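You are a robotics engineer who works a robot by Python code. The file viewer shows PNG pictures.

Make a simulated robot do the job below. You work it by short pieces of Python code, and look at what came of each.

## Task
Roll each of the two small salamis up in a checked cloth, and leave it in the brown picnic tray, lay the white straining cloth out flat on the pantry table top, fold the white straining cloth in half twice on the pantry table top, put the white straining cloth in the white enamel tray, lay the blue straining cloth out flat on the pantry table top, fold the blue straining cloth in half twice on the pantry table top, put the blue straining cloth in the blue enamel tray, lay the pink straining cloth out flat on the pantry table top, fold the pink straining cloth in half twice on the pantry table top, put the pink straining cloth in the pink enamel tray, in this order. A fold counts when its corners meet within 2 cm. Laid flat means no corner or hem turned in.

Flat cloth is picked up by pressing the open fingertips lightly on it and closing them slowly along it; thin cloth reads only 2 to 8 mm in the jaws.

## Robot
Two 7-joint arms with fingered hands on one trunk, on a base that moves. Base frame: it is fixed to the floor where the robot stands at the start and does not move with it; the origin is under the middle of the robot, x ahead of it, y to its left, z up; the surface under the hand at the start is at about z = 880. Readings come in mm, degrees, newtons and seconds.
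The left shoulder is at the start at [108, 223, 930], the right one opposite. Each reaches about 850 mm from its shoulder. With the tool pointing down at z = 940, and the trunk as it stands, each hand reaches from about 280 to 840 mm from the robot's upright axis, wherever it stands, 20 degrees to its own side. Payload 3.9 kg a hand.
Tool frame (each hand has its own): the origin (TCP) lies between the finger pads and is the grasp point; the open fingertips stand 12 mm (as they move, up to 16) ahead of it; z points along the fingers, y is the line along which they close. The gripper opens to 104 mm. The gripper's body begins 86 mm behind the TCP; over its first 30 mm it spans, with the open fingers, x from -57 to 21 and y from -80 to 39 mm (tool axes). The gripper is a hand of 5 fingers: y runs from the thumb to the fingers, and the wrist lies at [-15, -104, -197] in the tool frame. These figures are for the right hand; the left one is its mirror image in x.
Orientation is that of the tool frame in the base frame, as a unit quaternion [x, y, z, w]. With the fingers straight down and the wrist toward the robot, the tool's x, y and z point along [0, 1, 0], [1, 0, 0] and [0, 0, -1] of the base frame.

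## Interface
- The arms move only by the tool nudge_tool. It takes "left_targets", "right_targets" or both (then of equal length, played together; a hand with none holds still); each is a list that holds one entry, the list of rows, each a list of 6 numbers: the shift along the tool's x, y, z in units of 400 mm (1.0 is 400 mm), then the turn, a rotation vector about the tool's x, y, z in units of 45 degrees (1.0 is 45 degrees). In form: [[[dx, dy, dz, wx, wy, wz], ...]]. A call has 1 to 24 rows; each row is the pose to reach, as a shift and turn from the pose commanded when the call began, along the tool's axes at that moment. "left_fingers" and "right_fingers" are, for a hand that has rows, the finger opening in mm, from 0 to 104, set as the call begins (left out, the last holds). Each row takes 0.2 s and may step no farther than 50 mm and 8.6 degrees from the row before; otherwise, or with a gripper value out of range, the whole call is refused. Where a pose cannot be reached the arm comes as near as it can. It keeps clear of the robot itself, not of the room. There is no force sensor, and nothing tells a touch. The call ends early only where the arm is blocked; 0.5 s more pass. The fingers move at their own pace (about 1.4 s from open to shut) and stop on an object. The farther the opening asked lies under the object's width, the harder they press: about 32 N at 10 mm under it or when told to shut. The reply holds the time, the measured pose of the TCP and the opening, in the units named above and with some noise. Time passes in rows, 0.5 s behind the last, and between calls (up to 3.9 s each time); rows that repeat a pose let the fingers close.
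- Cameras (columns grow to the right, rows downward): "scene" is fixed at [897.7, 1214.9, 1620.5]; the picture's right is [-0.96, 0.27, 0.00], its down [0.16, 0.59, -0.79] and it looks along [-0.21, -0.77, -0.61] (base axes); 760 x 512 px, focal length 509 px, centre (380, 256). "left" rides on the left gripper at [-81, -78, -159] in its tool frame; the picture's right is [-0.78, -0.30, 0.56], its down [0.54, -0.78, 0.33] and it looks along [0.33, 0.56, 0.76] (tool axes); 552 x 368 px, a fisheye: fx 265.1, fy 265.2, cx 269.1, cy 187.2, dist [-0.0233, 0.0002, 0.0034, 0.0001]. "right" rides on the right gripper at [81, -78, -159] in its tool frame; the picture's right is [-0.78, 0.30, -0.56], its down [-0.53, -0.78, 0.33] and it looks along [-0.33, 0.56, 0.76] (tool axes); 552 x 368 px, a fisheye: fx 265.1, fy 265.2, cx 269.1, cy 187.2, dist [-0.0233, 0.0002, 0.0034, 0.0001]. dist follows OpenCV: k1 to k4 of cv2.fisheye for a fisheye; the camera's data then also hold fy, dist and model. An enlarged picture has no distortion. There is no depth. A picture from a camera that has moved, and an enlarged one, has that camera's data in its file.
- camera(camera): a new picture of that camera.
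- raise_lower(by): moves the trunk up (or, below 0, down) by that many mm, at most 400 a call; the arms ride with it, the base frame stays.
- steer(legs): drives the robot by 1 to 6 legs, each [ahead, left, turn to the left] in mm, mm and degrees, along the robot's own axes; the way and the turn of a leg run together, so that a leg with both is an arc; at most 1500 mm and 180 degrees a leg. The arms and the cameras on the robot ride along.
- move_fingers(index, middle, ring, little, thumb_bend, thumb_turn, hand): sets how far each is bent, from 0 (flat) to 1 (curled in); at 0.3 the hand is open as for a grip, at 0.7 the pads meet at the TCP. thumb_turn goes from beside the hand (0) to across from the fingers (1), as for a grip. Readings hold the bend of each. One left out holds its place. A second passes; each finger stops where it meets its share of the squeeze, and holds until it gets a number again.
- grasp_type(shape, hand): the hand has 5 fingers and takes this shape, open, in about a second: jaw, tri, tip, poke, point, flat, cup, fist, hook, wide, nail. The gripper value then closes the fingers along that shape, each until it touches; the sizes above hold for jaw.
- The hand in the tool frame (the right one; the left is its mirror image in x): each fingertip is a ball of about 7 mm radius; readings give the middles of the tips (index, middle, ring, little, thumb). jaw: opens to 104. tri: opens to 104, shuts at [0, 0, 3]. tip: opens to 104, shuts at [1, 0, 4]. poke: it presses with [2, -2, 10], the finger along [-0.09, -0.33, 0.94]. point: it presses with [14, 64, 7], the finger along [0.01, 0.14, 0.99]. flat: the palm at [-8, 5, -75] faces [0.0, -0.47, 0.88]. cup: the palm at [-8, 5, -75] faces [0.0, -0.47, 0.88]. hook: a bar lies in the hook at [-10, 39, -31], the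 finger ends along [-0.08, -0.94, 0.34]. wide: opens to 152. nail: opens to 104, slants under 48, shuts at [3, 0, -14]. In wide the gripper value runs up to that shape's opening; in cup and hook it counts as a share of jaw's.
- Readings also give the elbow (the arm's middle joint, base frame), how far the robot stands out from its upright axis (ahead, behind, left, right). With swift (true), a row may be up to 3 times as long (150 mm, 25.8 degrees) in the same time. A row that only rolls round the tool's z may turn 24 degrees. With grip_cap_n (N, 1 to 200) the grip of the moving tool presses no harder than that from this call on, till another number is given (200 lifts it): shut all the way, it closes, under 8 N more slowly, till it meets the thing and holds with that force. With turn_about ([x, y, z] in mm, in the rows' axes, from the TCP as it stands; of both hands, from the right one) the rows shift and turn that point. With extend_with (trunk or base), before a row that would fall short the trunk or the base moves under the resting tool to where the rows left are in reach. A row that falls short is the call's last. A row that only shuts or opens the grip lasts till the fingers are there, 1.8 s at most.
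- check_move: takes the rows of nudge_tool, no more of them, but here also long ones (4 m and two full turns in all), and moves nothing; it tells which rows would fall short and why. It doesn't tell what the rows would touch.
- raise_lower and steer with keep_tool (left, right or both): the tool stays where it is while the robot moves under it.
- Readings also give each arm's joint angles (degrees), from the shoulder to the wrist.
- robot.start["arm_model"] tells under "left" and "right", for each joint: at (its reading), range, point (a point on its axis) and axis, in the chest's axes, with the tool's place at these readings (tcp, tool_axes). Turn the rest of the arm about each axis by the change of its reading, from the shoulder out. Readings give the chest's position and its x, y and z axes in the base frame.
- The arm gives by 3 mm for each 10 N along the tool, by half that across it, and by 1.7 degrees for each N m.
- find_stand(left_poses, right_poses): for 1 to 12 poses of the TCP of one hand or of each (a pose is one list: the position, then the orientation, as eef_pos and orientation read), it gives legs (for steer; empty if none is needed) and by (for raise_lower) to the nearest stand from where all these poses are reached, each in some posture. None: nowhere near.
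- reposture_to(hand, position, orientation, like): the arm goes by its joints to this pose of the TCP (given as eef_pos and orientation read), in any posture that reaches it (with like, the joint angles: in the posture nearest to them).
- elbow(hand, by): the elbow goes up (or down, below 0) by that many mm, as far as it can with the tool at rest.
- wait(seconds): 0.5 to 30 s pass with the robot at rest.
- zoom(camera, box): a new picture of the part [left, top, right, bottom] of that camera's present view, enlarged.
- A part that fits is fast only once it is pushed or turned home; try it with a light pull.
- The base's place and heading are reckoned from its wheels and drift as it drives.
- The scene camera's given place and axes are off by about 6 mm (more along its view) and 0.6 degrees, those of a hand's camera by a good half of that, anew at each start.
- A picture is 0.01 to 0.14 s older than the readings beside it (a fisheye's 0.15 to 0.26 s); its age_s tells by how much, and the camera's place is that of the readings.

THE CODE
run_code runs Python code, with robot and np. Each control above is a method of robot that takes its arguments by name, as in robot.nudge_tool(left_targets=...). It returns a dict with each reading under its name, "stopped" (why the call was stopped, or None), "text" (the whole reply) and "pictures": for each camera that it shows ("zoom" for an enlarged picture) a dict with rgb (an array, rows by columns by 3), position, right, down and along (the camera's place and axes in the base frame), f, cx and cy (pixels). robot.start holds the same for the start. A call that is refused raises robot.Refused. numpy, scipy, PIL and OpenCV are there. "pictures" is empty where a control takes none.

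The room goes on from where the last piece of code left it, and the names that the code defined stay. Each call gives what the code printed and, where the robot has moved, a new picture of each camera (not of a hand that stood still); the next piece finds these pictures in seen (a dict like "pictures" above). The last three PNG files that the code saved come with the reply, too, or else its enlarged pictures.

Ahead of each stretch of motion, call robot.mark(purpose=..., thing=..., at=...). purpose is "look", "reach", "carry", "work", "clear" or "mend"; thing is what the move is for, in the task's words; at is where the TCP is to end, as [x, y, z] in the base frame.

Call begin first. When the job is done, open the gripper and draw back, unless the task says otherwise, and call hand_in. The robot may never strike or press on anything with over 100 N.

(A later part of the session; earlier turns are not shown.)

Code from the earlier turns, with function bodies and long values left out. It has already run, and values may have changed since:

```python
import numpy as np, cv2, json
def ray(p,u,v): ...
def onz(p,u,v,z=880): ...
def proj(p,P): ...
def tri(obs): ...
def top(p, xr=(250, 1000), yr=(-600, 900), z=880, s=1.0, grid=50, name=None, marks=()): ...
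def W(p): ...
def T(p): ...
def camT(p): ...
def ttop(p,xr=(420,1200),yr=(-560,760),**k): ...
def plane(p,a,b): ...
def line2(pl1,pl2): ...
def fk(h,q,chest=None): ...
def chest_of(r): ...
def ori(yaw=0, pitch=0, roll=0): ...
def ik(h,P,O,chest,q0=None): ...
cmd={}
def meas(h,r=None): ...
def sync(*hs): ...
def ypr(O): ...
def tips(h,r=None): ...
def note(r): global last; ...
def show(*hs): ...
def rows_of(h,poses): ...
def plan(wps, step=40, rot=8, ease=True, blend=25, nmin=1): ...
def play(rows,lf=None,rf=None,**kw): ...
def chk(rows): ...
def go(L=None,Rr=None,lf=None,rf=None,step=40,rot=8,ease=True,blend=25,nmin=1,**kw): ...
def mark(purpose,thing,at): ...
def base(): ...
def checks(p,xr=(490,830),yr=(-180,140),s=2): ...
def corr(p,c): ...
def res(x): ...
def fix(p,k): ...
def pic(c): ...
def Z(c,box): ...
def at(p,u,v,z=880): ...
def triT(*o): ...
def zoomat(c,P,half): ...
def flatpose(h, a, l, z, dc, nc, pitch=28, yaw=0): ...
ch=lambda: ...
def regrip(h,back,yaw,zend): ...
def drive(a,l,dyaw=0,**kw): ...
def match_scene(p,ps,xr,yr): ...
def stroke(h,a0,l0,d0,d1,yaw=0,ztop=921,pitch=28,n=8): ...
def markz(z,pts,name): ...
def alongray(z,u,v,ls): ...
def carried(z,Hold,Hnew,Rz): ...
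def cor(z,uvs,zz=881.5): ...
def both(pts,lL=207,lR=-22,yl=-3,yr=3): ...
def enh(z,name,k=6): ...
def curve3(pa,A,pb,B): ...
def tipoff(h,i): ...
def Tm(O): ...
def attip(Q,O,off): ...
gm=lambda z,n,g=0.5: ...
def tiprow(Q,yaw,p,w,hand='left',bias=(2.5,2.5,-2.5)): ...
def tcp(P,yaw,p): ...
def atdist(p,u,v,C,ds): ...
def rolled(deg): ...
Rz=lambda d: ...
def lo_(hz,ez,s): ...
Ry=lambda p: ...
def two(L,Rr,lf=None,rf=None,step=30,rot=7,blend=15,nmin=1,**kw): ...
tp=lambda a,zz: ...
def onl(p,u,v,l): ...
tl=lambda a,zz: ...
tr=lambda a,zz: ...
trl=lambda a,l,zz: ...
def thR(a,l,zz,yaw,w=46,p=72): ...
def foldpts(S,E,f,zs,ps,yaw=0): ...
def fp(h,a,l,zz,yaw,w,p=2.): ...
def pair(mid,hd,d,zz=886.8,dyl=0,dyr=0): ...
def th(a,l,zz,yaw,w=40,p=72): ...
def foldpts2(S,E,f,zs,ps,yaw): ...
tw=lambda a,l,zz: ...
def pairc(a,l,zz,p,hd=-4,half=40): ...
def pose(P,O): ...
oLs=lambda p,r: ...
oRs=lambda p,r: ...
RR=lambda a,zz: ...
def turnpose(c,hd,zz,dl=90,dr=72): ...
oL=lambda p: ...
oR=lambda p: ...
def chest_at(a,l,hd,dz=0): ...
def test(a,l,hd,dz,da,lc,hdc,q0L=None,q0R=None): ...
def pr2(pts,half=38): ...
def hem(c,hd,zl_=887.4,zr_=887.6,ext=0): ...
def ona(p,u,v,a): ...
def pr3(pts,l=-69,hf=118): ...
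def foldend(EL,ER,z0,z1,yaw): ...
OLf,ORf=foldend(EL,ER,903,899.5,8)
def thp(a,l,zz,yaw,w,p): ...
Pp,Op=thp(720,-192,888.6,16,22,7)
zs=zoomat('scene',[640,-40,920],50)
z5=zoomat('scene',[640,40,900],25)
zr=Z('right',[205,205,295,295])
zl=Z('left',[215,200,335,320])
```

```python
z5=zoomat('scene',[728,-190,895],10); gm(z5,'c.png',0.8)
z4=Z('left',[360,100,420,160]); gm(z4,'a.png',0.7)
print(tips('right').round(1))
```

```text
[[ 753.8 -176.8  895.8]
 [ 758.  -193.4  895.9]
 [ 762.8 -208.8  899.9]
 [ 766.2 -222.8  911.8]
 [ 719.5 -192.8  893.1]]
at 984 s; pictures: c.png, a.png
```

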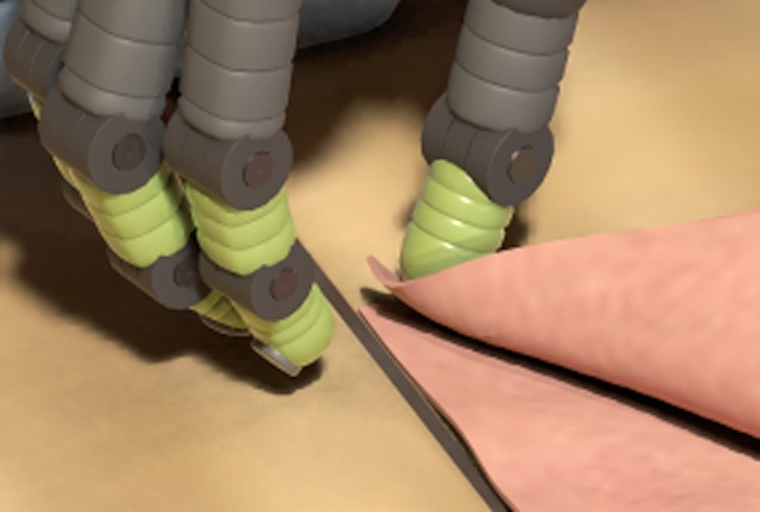

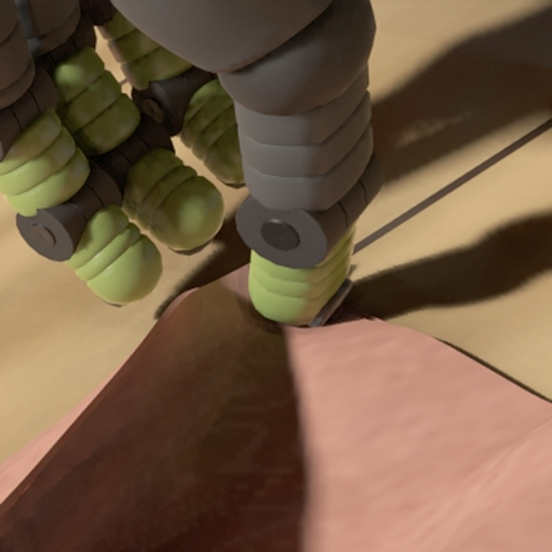

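```python
print('tip',triT((zr,401,266),(z5,369,257)))
A=[(380,236),(350,202),(320,178),(280,168),(200,176),(100,181),(0,185)]
print(curve3(zr,A,z5,[(369,257),(385,275),(400,283),(440,272),(500,252),(560,240),(660,225),(760,208)]).round(1))
print(curve3(zr,A,z4,[(250,264),(215,281),(185,291),(160,318),(120,370),(60,450),(0,525)]).round(1))
print('lower corner',cor(z5,[(358,310)],882), proj(camT(z5),tips('right')[4]), proj(camT(z5),tips('right')[0]))
```

```text
tip (array([ 729.3, -196.1,  893.5]), [1.7, 1.7])
[[ 730.1 -191.6  895.2    0.7]
 [ 730.4 -185.9  896.4    0. ]
 [ 730.  -181.   896.3    0. ]
 [ 725.6 -175.4  897.9    0. ]
 [ 712.7 -166.5  904.4    0. ]
 [ 701.1 -157.4  908.9    0.1]
 [ 691.2 -149.4  912.5    0. ]]
[[ 737.  -194.6  886.9    0.9]
 [ 737.1 -189.1  887.4    0. ]
 [ 734.4 -182.9  890.2    0. ]
 [ 728.4 -176.5  894.     0. ]
 [ 715.6 -167.7  899.8    0.1]
 [ 704.  -158.1  903.7    0. ]
 [ 693.9 -150.   907.2    0. ]]
lower corner [[ 731.1 -195.8]] [420.6166428  248.18498661] [266.56824806 321.60485875]
at 984 s; pictures: none, as the robot has not moved
```

```python
BL=np.array([3.5,7,-1.5]); BR=np.array([3.9,0,3])
mark('mend','pink straining cloth',[724,-178,893])
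two([((605,-8,985),OLf(18)),((645,3,992),OLf(10))],None,step=20,blend=8)
Pp,Op=thp(706,-184,889.5,16,22,0)
P0=meas('right')[0]
two(None,[(P0+[0,0,4],ori(16,5)),(Pp+[0,0,7],Op),(Pp,Op)],step=10,blend=2)
two([((615,-6,1004),OLf(14))],None,step=16)
show(); print(tips('right').round(1))
z5=zoomat('scene',[715,-180,900],12); gm(z5,'c.png',0.8)
zr=Z('right',[205,195,305,295]); gm(zr,'b.png',0.7)
```

```text
left P [ 617.6   -4.7 1004.8] ypr [-4.7 14.  -5.6] err [ 6.1  8.3 -0.7] w 0.0 elb [ 381.  327. 1180.] q [84, 39, -90, 116, 34, -72, 84]
right P [ 723.6 -179.5  894.1] ypr [15.5  0.  -0.3] err [ 3.8 -0.6  4.6] w 21.2 elb [ 405. -429. 1103.] q [69, 24, -75, 74, 48, -58, 38]
[[ 739.7 -168.8  890.1]
 [ 743.9 -185.4  890.3]
 [ 749.1 -200.7  894.2]
 [ 753.9 -214.3  906.2]
 [ 705.6 -184.8  890.7]]
at 989 s; pictures: scene, right, left, c.png, b.png
```

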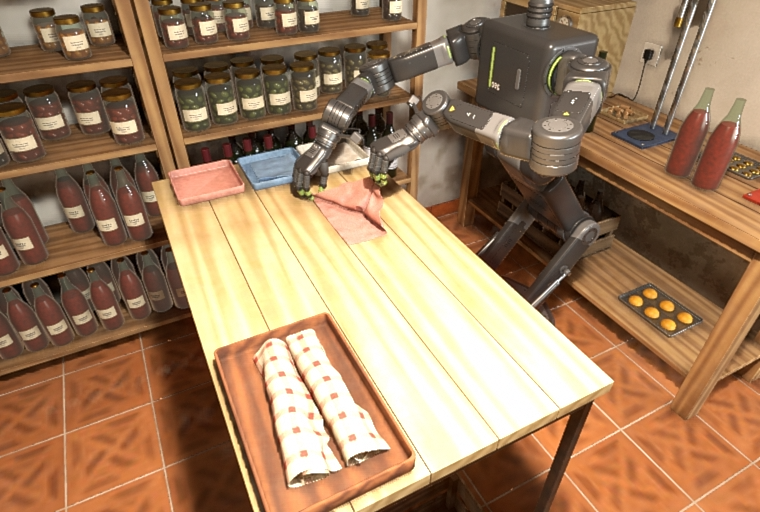

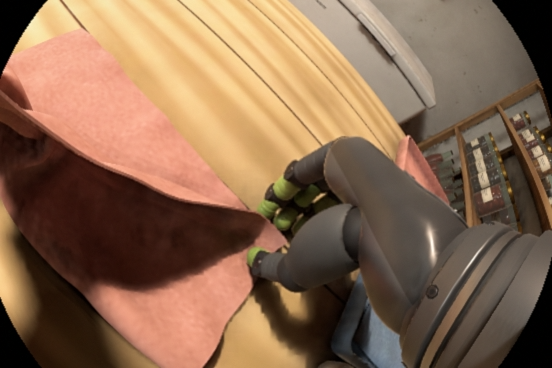

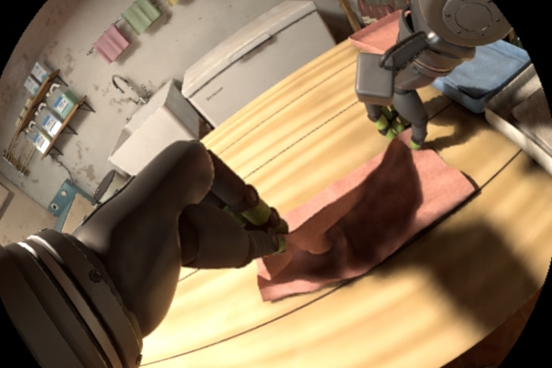

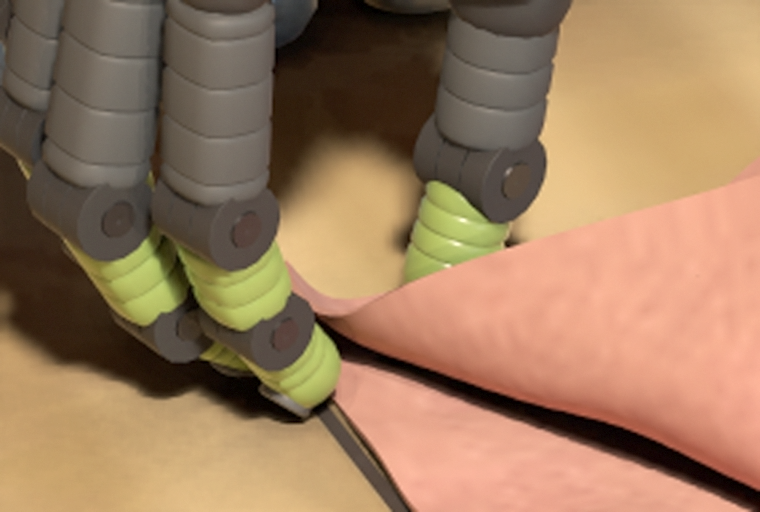

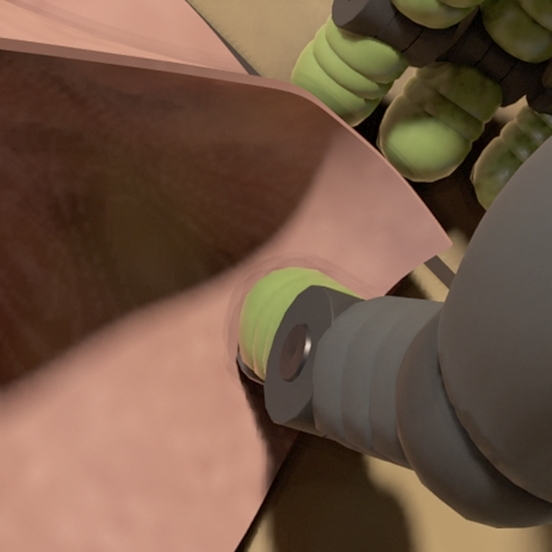

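```python
A=[(451,244),(400,180),(350,122),(300,90),(250,76),(150,58),(0,42)]
print(curve3(zr,A,z5,[(255,225),(285,263),(310,290),(335,301),(370,297),(410,282),(500,250),(600,223),(760,175)]).round(1))
print(proj(camT(z5),tips('right')[4]), proj(camT(z5),tips('right')[0]))
```

```text
[[ 729.6 -195.6  898.     0. ]
 [ 730.  -183.   899.3    0. ]
 [ 729.6 -171.2  900.9    0. ]
 [ 725.  -161.7  903.9    0. ]
 [ 717.4 -154.   909.5    0.1]
 [ 703.1 -141.4  919.1    0. ]
 [ 686.9 -127.8  928.1    0.1]]
[424.34293734 278.41190947] [274.29787656 368.2753115 ]
at 989 s; pictures: none, as the robot has not moved
```

```python
PRr,ORr=cmd['right']
go(None,[(PRr+[0,0,2.8],ORr)],nmin=1)
PRr,ORr=cmd['right']
go(None,[(PRr+[-6.5,-2,1],ORr)],rf=0,nmin=4,grip_cap_n=10)
note(robot.wait(seconds=0.5))
show(); print(tips('right').round(1))
z5=zoomat('scene',[715,-180,900],12); gm(z5,'c.png',0.8)
zr=Z('right',[205,175,305,275]); gm(zr,'b.png',0.7)
z4=zoomat('left',meas('right')[0],25); gm(z4,'a.png',0.7)
```

```text
left P [ 617.4   -4.7 1004.8] ypr [-4.7 13.9 -5.7] err [ 5.9  8.3 -0.7] w 0.0 elb [ 382.  329. 1181.] q [84, 39, -90, 116, 34, -72, 84]
right P [ 717.4 -181.   896.3] ypr [15.5  0.2 -0.3] err [ 4.  -0.1  3. ] w 0.0 elb [ 404. -434. 1104.] q [69, 26, -75, 76, 47, -59, 39]
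[[ 718.2 -172.1  892.2]
 [ 723.8 -190.   892.6]
 [ 725.1 -206.5  896.8]
 [ 730.4 -221.4  908.7]
 [ 711.4 -182.5  893.3]]
at 992 s; pictures: scene, right, c.png, b.png, a.png
```

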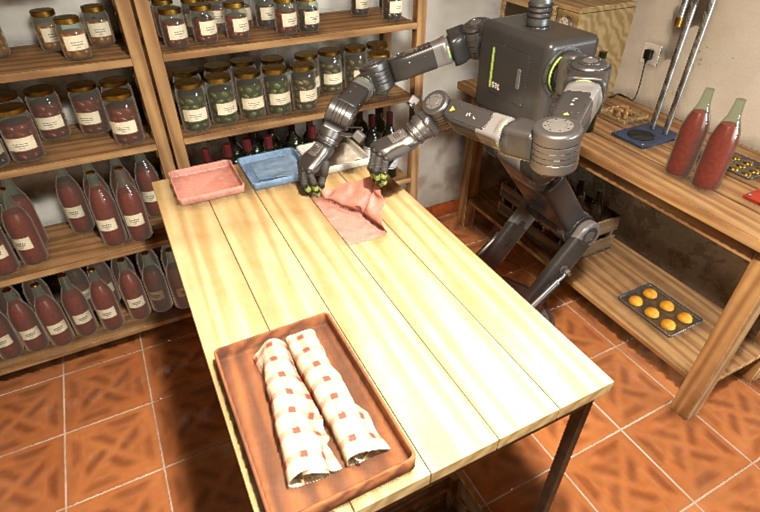

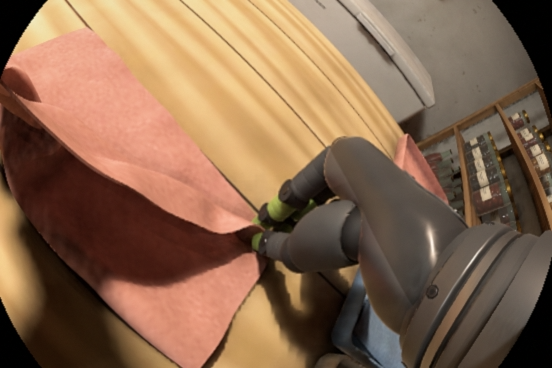

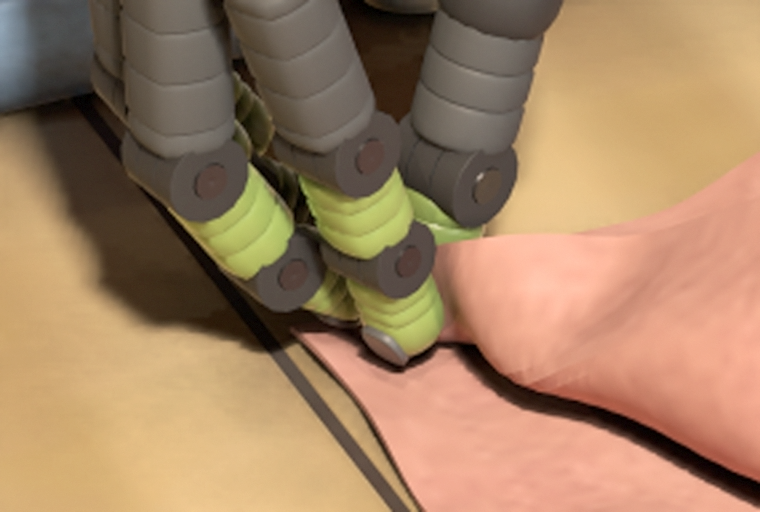

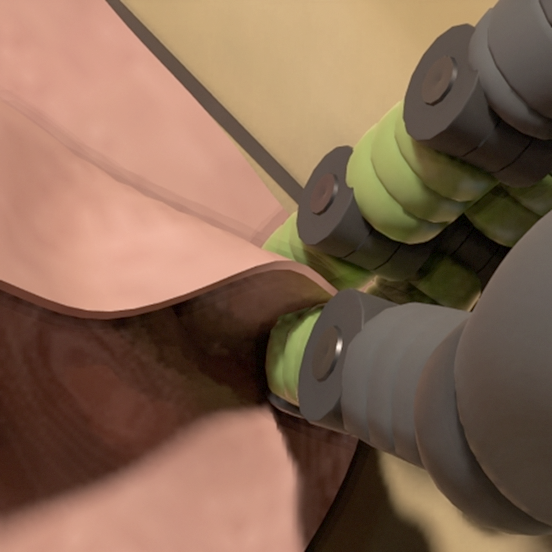

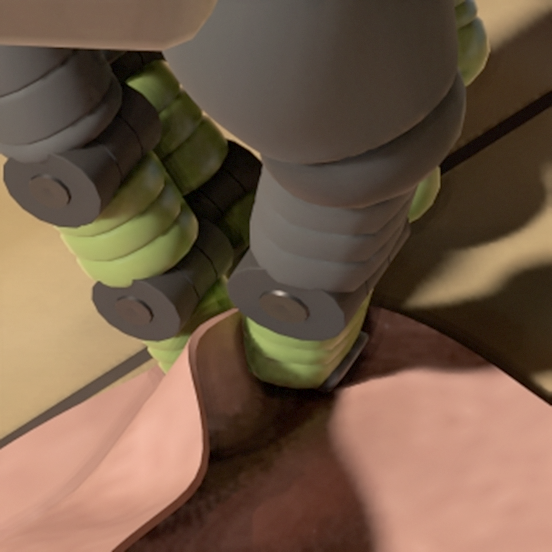

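```python
BL=np.array([5,8,-1]); BR=np.array([4,0.5,3])
mark('mend','pink straining cloth',[548,-68,955])
Lw=[((620,5,1010),OLf(14)),((618,25,1016),OLf(14)),((610,43,1018),OLf(18)),((583,50,990),OLf(26)),((546,51,953),OLf(34))]
Rw=[((708,-182,920),ori(12,0,3)),((682,-184,958),ori(6,4,6)),((630,-186,994),ORf(16)),((588,-187,984),ORf(26)),((550,-187,953),ORf(34))]
two(Lw,Rw,step=18,blend=10)
show()
zs=zoomat('scene',[640,-69,910],52); gm(zs,'c.png',0.8)
```

```text
left P [544.6  51.1 953.9] ypr [-7.1 33.9 -3.8] err [ 3.6  8.1 -0.1] w 0.0 elb [ 301.  392. 1116.] q [65, 55, -98, 134, -14, -73, 98]
right P [ 550.3 -186.9  952.6] ypr [ 5.8 34.3  4.8] err [4.3 0.6 2.6] w 0.0 elb [ 307. -528. 1048.] q [50, 45, -82, 132, -16, -78, 88]
at 996 s; pictures: scene, right, left, c.png
```

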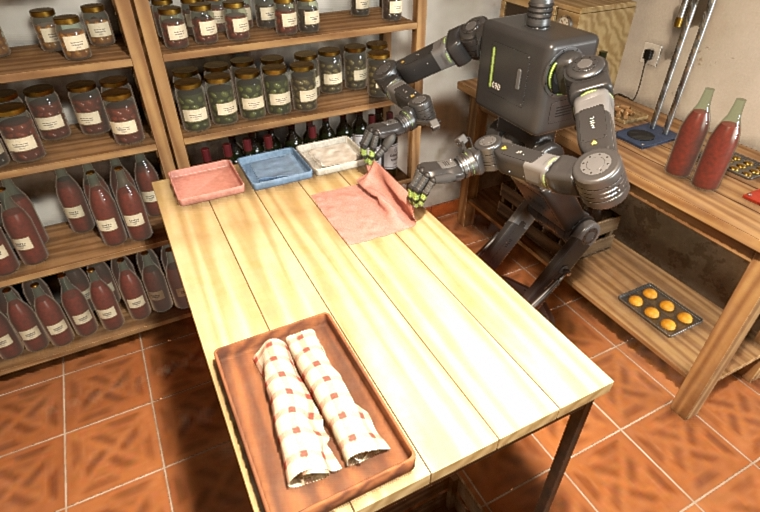

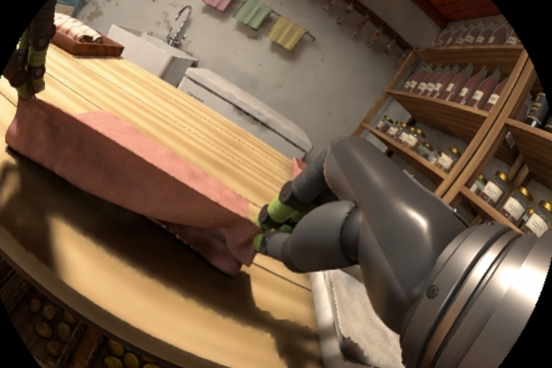

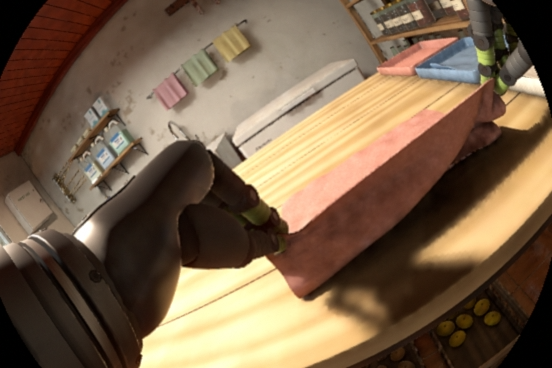

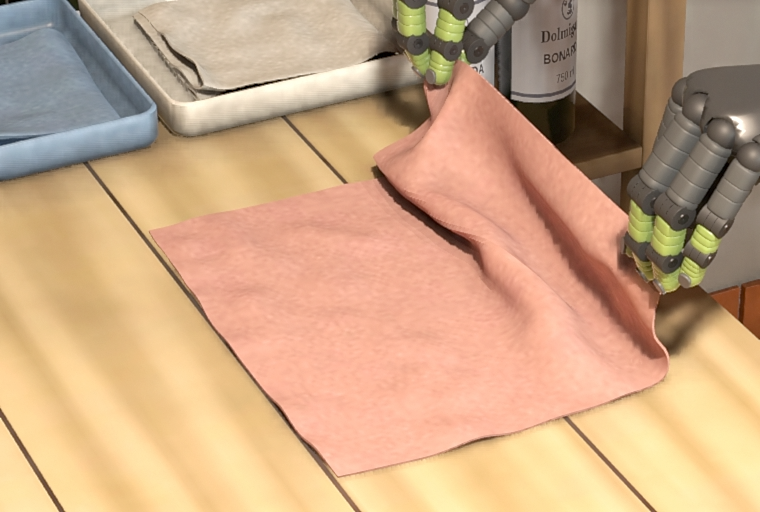

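```python
F=cor(zs,[(150,231),(338,476)],882); print(F)
BL=np.array([3.5,7.5,-1]); BR=np.array([4.3,0.8,2.8])
mark('work','pink straining cloth',[711,-66,903])
Lw=[((580,52,968),OLf(14)),((648,53,943),OLf(-10)),((676,53,926),OLf(-15))]
Rw=[((583,-186,968),ORf(14)),((651,-184,943),ORf(-10)),((679,-183,926),ORf(-15))]
two(Lw,Rw,step=20,blend=10)
show()
zs=zoomat('scene',[660,-69,890],50); gm(zs,'c.png',0.8)
zl=Z('left',[220,160,340,280]); zr=Z('right',[200,160,320,280]); gm(zl,'a.png',0.6); gm(zr,'b.png',0.6)
```

```text
[[ 727.5 -196.2]
 [ 728.6   71. ]]
left P [676.   53.3 926.8] ypr [ -1.3 -15.   -6.9] err [ 3.5  7.8 -0.2] w 0.0 elb [ 402.  295. 1178.] q [84, 33, -92, 78, 74, -63, 49]
right P [ 679.2 -183.8  925.4] ypr [  0.3 -14.7   8. ] err [4.5 0.  2.2] w 0.0 elb [ 407. -437. 1116.] q [71, 26, -70, 77, 59, -75, 49]
at 999 s; pictures: scene, right, left, c.png, a.png, b.png
```

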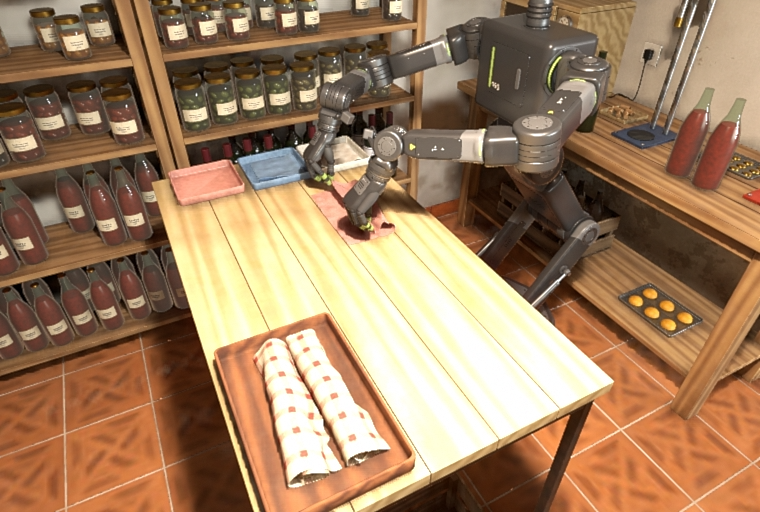

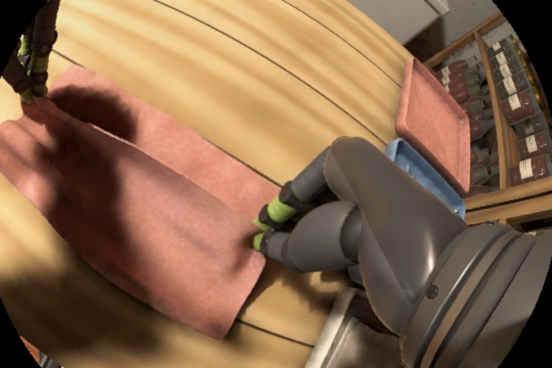

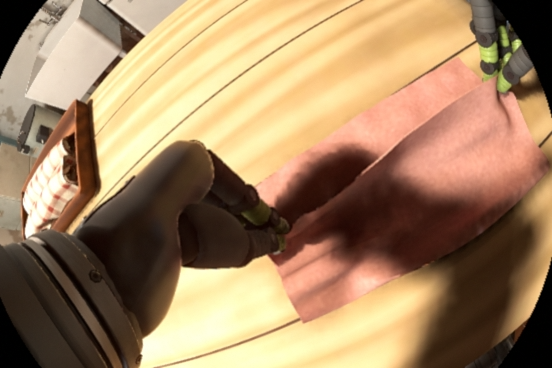

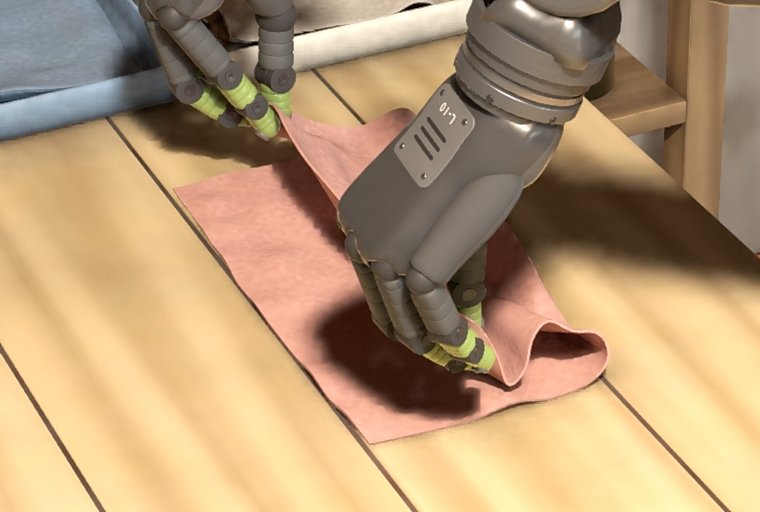

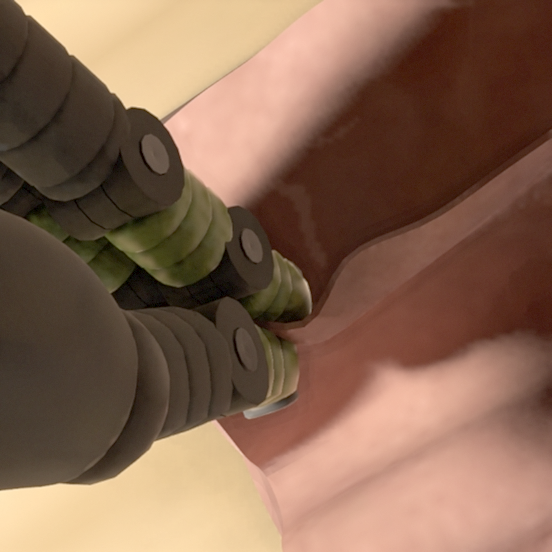

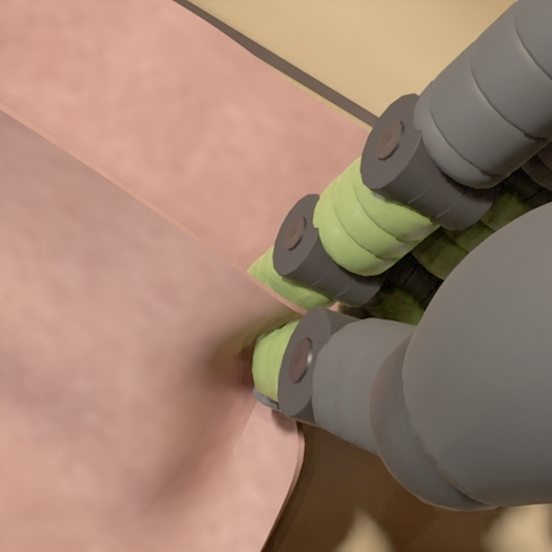

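```python
EL,ER=np.array([712.5,54.]),np.array([712.5,-181.5])
BL=np.array([4,6.8,-0.2]); BR=np.array([4.2,0.1,1.8])
two([(np.r_[EL-[10,0],912],OLf(-17)),(np.r_[EL,903],OLf(-18))],[(np.r_[ER-[10,0],912],ORf(-17)),(np.r_[ER,903],ORf(-18))],step=16,blend=5)
zs0=zoomat('scene',[660,30,890],30); gm(zs0,'t.png',0.8)
mark('clear','pink straining cloth',[755,-64,945])
two([(np.r_[EL,903],OLf(-18))],[(np.r_[ER,903],ORf(-18))],lf=24,rf=24,nmin=2)
show()
zs=zoomat('scene',[660,-69,890],50); gm(zs,'c.png',0.8)
zl=Z('left',[230,180,350,300]); zr=Z('right',[190,180,310,300]); gm(zl,'a.png',0.6); gm(zr,'b.png',0.6)
```

```text
left P [713.3  55.1 902.3] ypr [ -0.7 -17.9  -6.8] err [ 4.8  7.9 -0.9] w 24.2 elb [ 416.  254. 1165.] q [82, 25, -90, 61, 78, -63, 38]
right P [ 712.4 -180.5  903.7] ypr [ -0.2 -17.9   8.1] err [4.1 1.1 2.5] w 25.6 elb [ 421. -399. 1114.] q [72, 18, -70, 60, 61, -72, 40]
at 1003 s; pictures: scene, right, left, c.png, a.png, b.png
```

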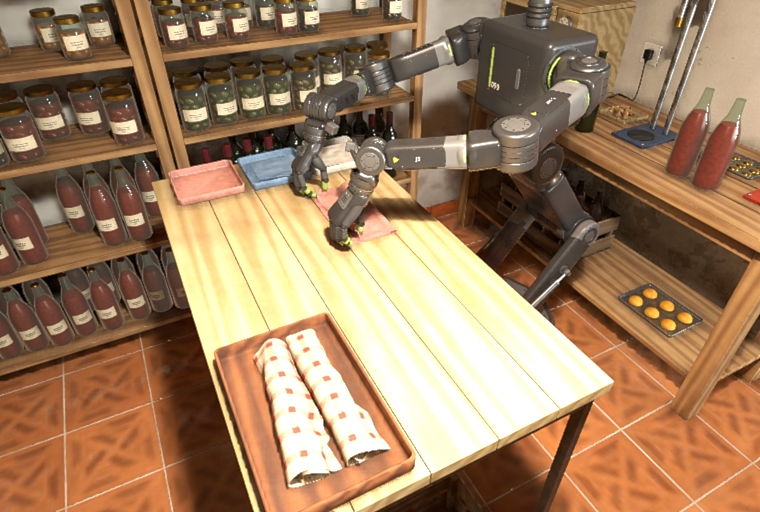

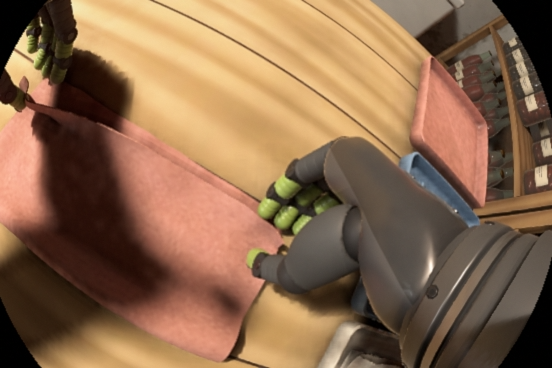

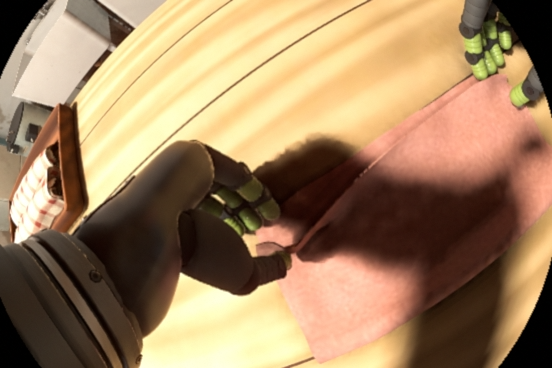

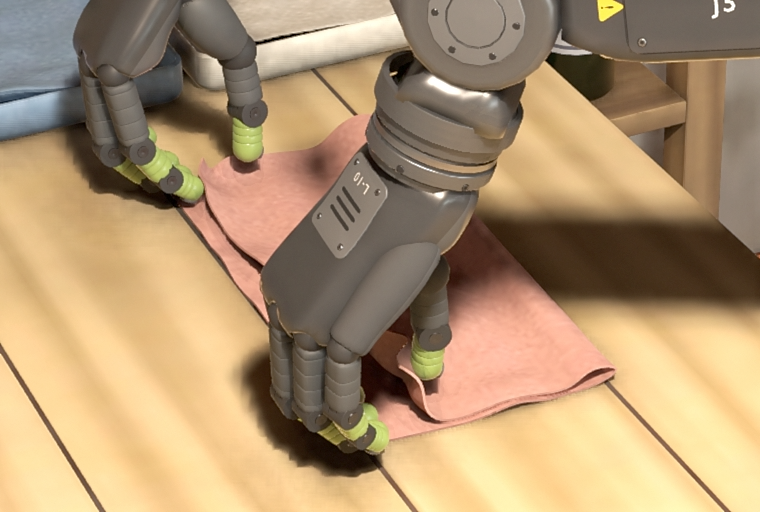

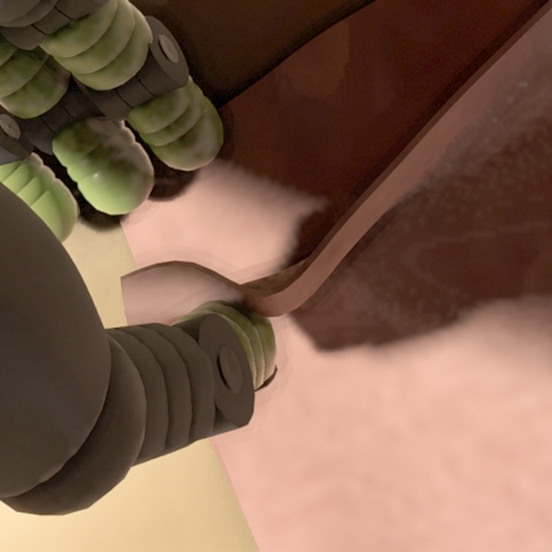

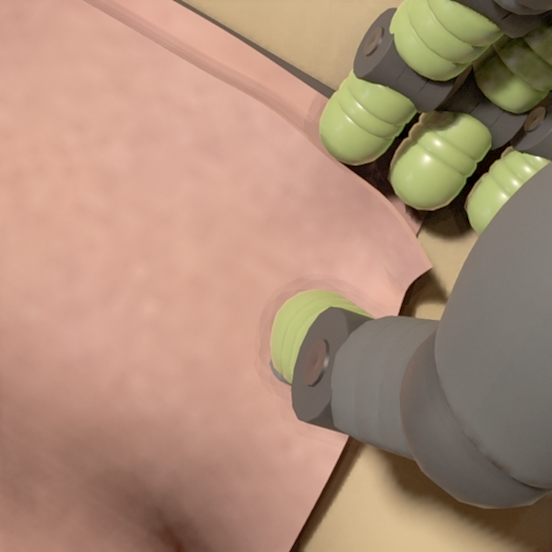

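```python
print(tips('left').round(1))
def thq(a,l,zz,O,w): return (np.array([a,l,zz])-O@np.array([0,-(w/2+7.5),2.8]),O)
mark('mend','pink straining cloth',[750,54,897])
Lw=[thq(703,54,900,OLf(-9),45),thq(711,54,895,ori(-3,1,-3),64),thq(711,54,895,ori(-3,1,-3),64)]
Rw=[(np.r_[ER+[20,0],901],ORf(-10)),(np.r_[ER+[45,0],900],ORf(-3)),(np.r_[ER+[48,0],935],ORf(2))]
two(Lw,Rw,lf=64,step=16,blend=4)
show(); print(tips('left').round(1))
zs=zoomat('scene',[660,-69,890],50); gm(zs,'c.png',0.8)
zl=Z('left',[230,210,350,330]); zr=Z('right',[190,220,310,340]); gm(zl,'a.png',0.6); gm(zr,'b.png',0.6)
```

```text
[[729.7  47.9 894.1]
 [731.4  64.8 891. ]
 [732.   81.8 893.7]
 [737.2  97.8 903. ]
 [693.4  55.4 905.2]]
left P [751.1  52.2 898. ] ypr [-3.8  0.9 -1.9] err [ 4.7  6.9 -0.7] w 65.1 elb [ 415.  267. 1163.] q [82, 27, -96, 70, 57, -49, 54]
right P [ 761.8 -181.9  936.2] ypr [2.4 2.3 7.6] err [ 5.5 -0.3  3. ] w 25.1 elb [ 413. -419. 1115.] q [72, 23, -72, 69, 47, -60, 49]
[[789.5  42.2 894.2]
 [791.   60.2 894.2]
 [793.6  77.8 896.2]
 [795.7  91.3 909.4]
 [711.1  54.5 893.7]]
at 1005 s; pictures: scene, right, left, c.png, a.png, b.png
```

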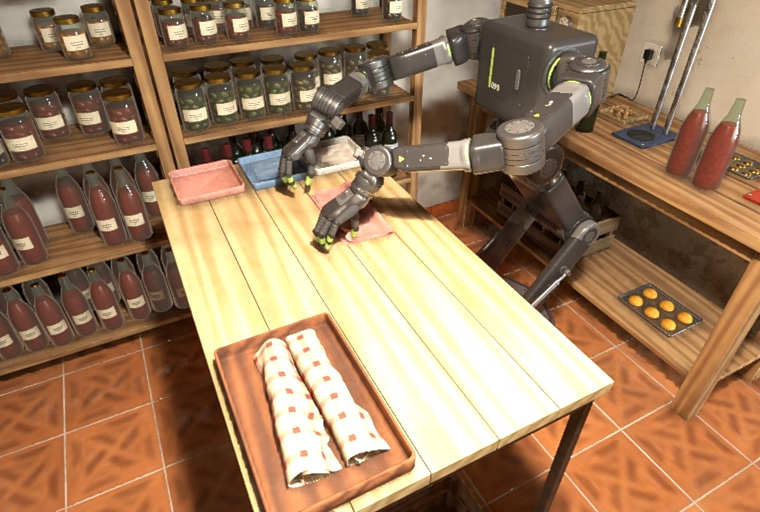

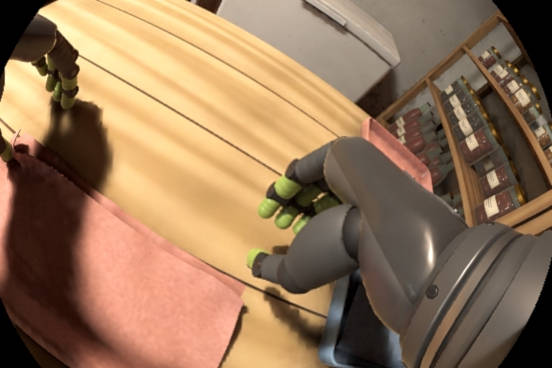

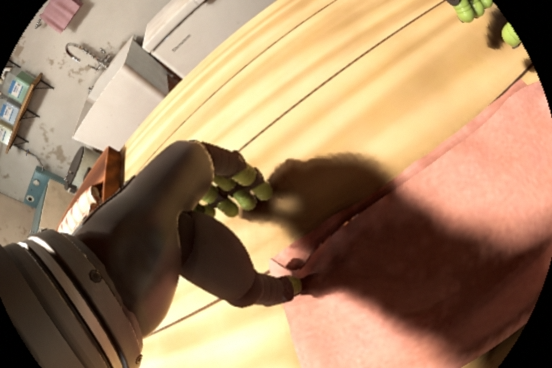

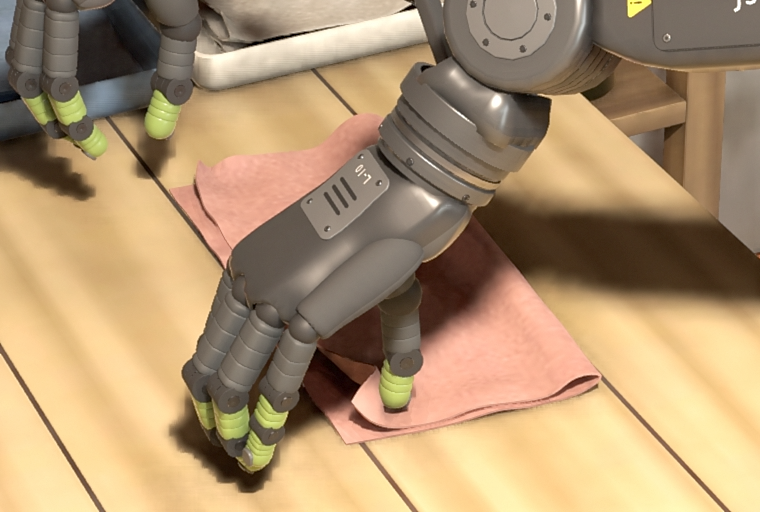

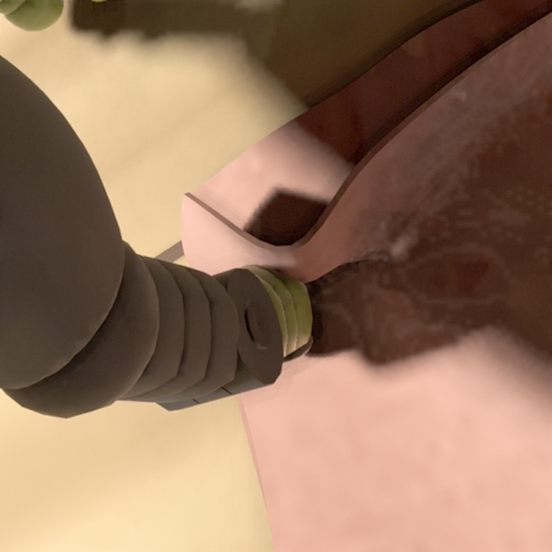

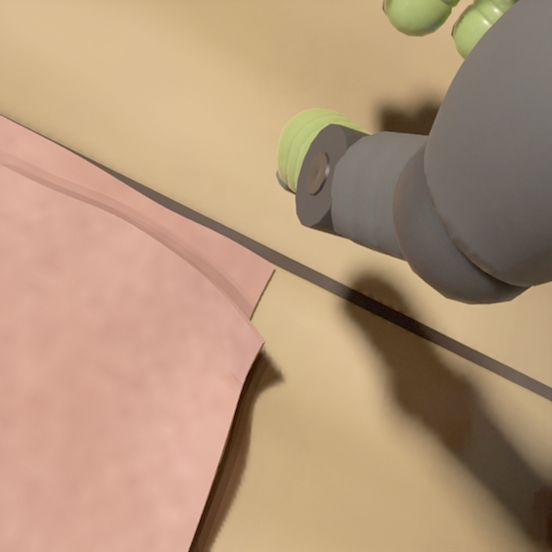

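```python
z2=zoomat('scene',[720,55,895],12); gm(z2,'c.png',0.8)
z3=Z('right',[0,115,70,185]); gm(z3,'b.png',0.6)
z4=zoomat('scene',[720,-195,890],12); gm(z4,'a.png',0.8)
print(cor(zs,[(345,444),(169,191),(598,387)],882), cor(zr,[(274,270)],882))
```

```text
[[ 739.4   66.1]
 [ 731.1 -195. ]
 [ 608.9   78.7]] [[ 734.2 -201.8]]
at 1005 s; pictures: c.png, b.png, a.png
```

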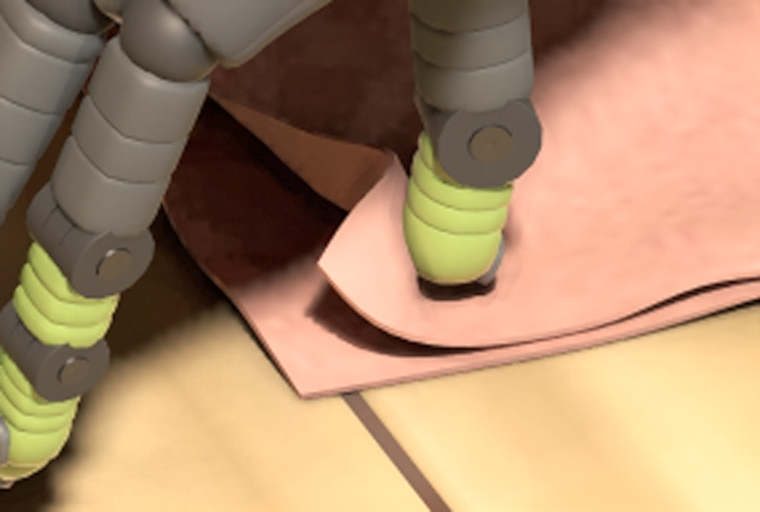

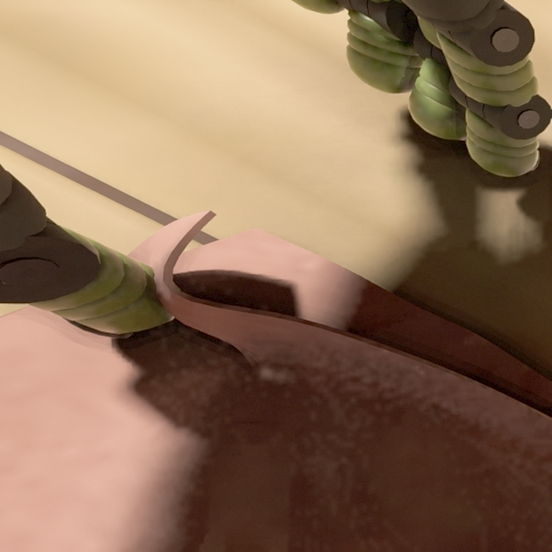

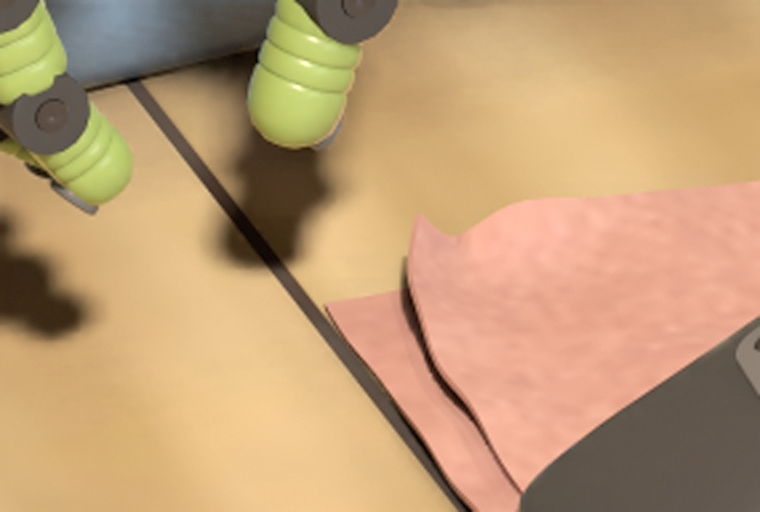

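```python
print('L top',triT((zl,188,193),(z3,213,212)),triT((zl,188,193),(z2,319,264)),'low',cor(z3,[(256,228)],882),cor(z2,[(305,398)],882))
print('R top',triT((zr,263,344),(z4,417,214)),'low',cor(z4,[(326,305)],882),triT((zr,274,270),(z4,326,305)))
```

```text
L top (array([735.5,  58.6, 894.9]), [1.5, 1.5]) (array([731.7,  56.6, 898.4]), [0.8, 0.8]) low [[742.3  63.1]] [[738.6  67.2]]
R top (array([ 714. , -198.5,  896.3]), [2.8, 2.8]) low [[ 730.2 -196.7]] (array([ 731.8, -200.1,  881.8]), [2.8, 2.8])
at 1005 s; pictures: none, as the robot has not moved
```

```python
BL=np.array([4.7,6.9,-0.7]); BR=np.array([5,0,2.8])
mark('work','pink straining cloth',[770,-66,930])
OLs=ori(-3,5,-2); ORs=ori(3,5,2)
Lw=[thq(711,54,894,ori(-3,2,-3),64),thq(711,55,893.5,OLs,64),thq(716,56,892.5,OLs,64),thq(736,58,891.3,OLs,64)]
Rw=[thq(680,-186,915,ORs,25),thq(668,-186,894,ORs,25),thq(695,-187,892,ORs,25),thq(723,-189,891.3,ORs,25)]
two(Lw,Rw,step=12,blend=3)
show(); print(tips('left').round(1)[4],tips('right').round(1)[4])
z2=zoomat('scene',[730,55,895],12); gm(z2,'c.png',0.8)
z4=zoomat('scene',[720,-195,890],12); gm(z4,'a.png',0.8)
zr=Z('right',[205,200,305,300]); gm(zr,'b.png',0.6)
```

```text
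left P [775.1  55.8 898.3] ypr [-3.6  5.  -1. ] err [4.7 6.5 0.1] w 64.9 elb [ 416.  258. 1154.] q [81, 26, -96, 65, 53, -46, 54]
right P [ 742.1 -187.7  896.2] ypr [2.6 5.  2. ] err [4.4 0.4 3.2] w 25.7 elb [ 402. -426. 1095.] q [68, 24, -75, 75, 36, -60, 55]
[735.5  58.  891.1] [ 722.5 -188.2  891.7]
at 1008 s; pictures: scene, right, left, c.png, a.png, b.png
```

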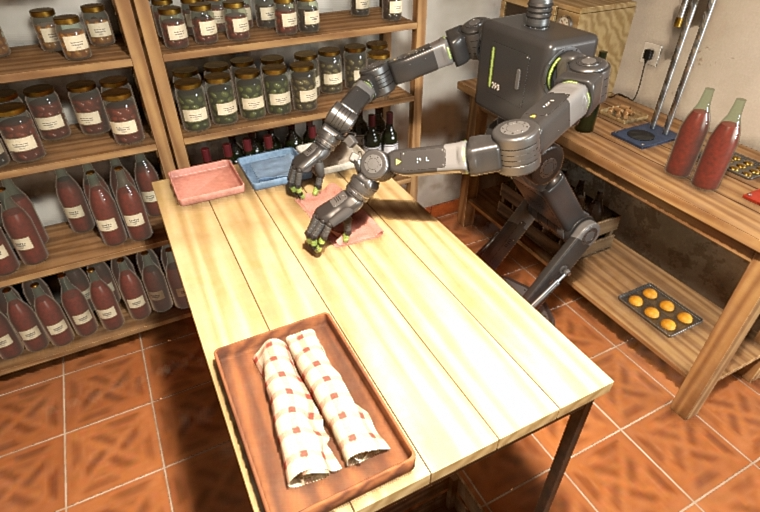

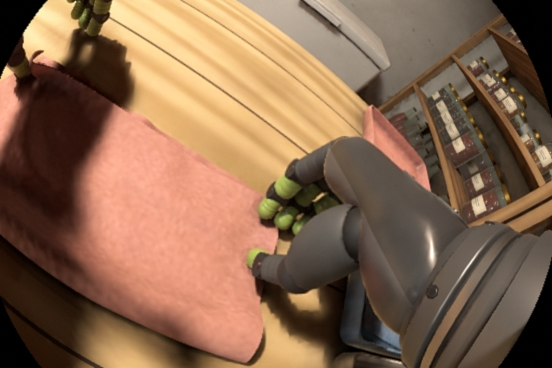

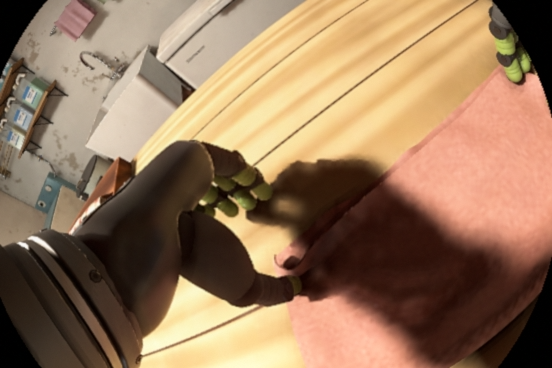

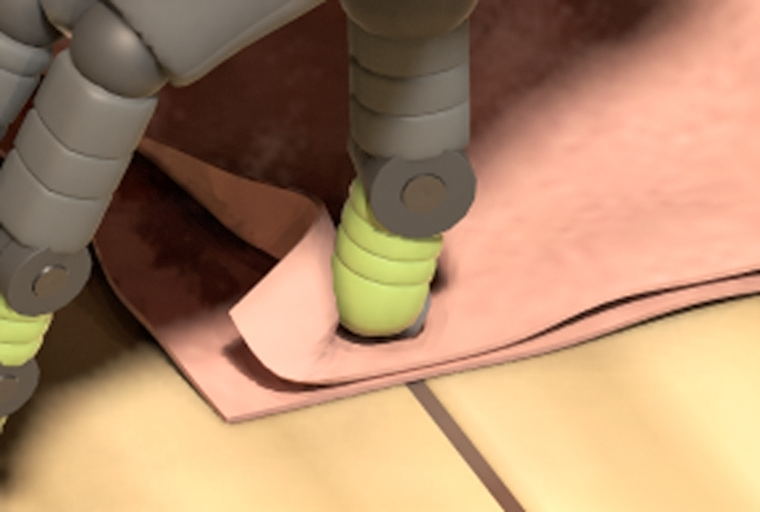

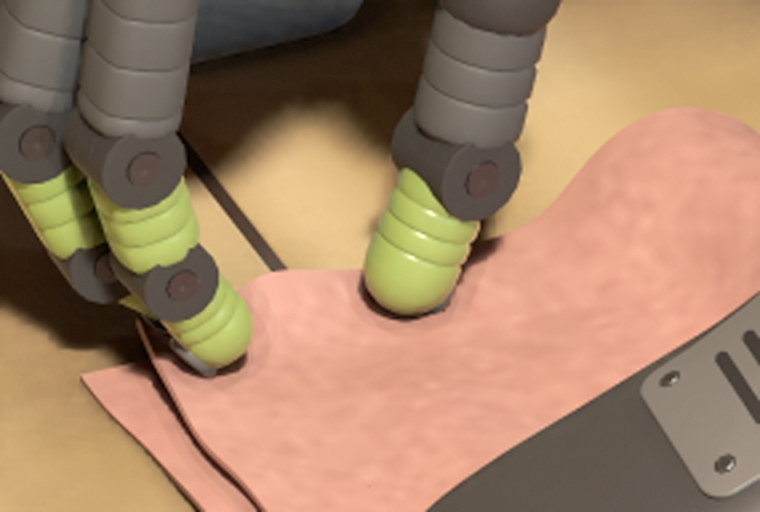

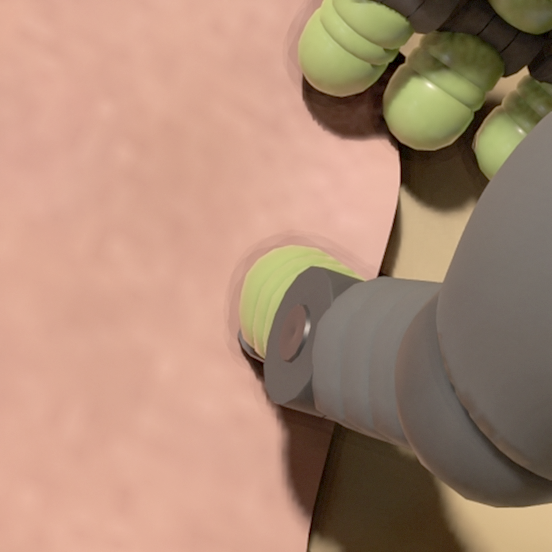

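```python
PRm,ORm=meas('right')
two([thq(735,56,903,OLs,64),thq(746,55,899,OLs,64),thq(754,56,890.5,OLs,64)],[(PRm,ORm),(PRm+[0,0,-1.5],ORm),(PRm+[0,0,-2.5],ORm)],step=9,blend=2)
z2=zoomat('scene',[745,55,895],12); gm(z2,'t.png',0.8)
PLm,OLm=meas('left'); 
two([(PLm+[0,0,14],OLm),(PLm+[-10,0,45],OLm)],[(PRm+[0,0,14],ORm),(PRm+[25,0,45],ORm)],step=20,blend=4)
show()
z2=zoomat('scene',[745,55,895],12); gm(z2,'c.png',0.8)
z4=zoomat('scene',[765,-190,890],12); gm(z4,'a.png',0.8)
zs=zoomat('scene',[700,-69,890],50); gm(zs,'b.png',0.8)
```

```text
left P [782.4  53.1 942.5] ypr [-4.   4.8  0.1] err [ 4.4  5.9 -0.9] w 64.8 elb [ 422.  256. 1180.] q [86, 25, -95, 65, 57, -50, 50]
right P [ 768.  -187.4  939.9] ypr [2.  4.9 2. ] err [5.9 0.3 1.5] w 22.8 elb [ 415. -414. 1121.] q [73, 22, -74, 70, 42, -62, 51]
at 1010 s; pictures: scene, right, left, c.png, a.png, b.png
```

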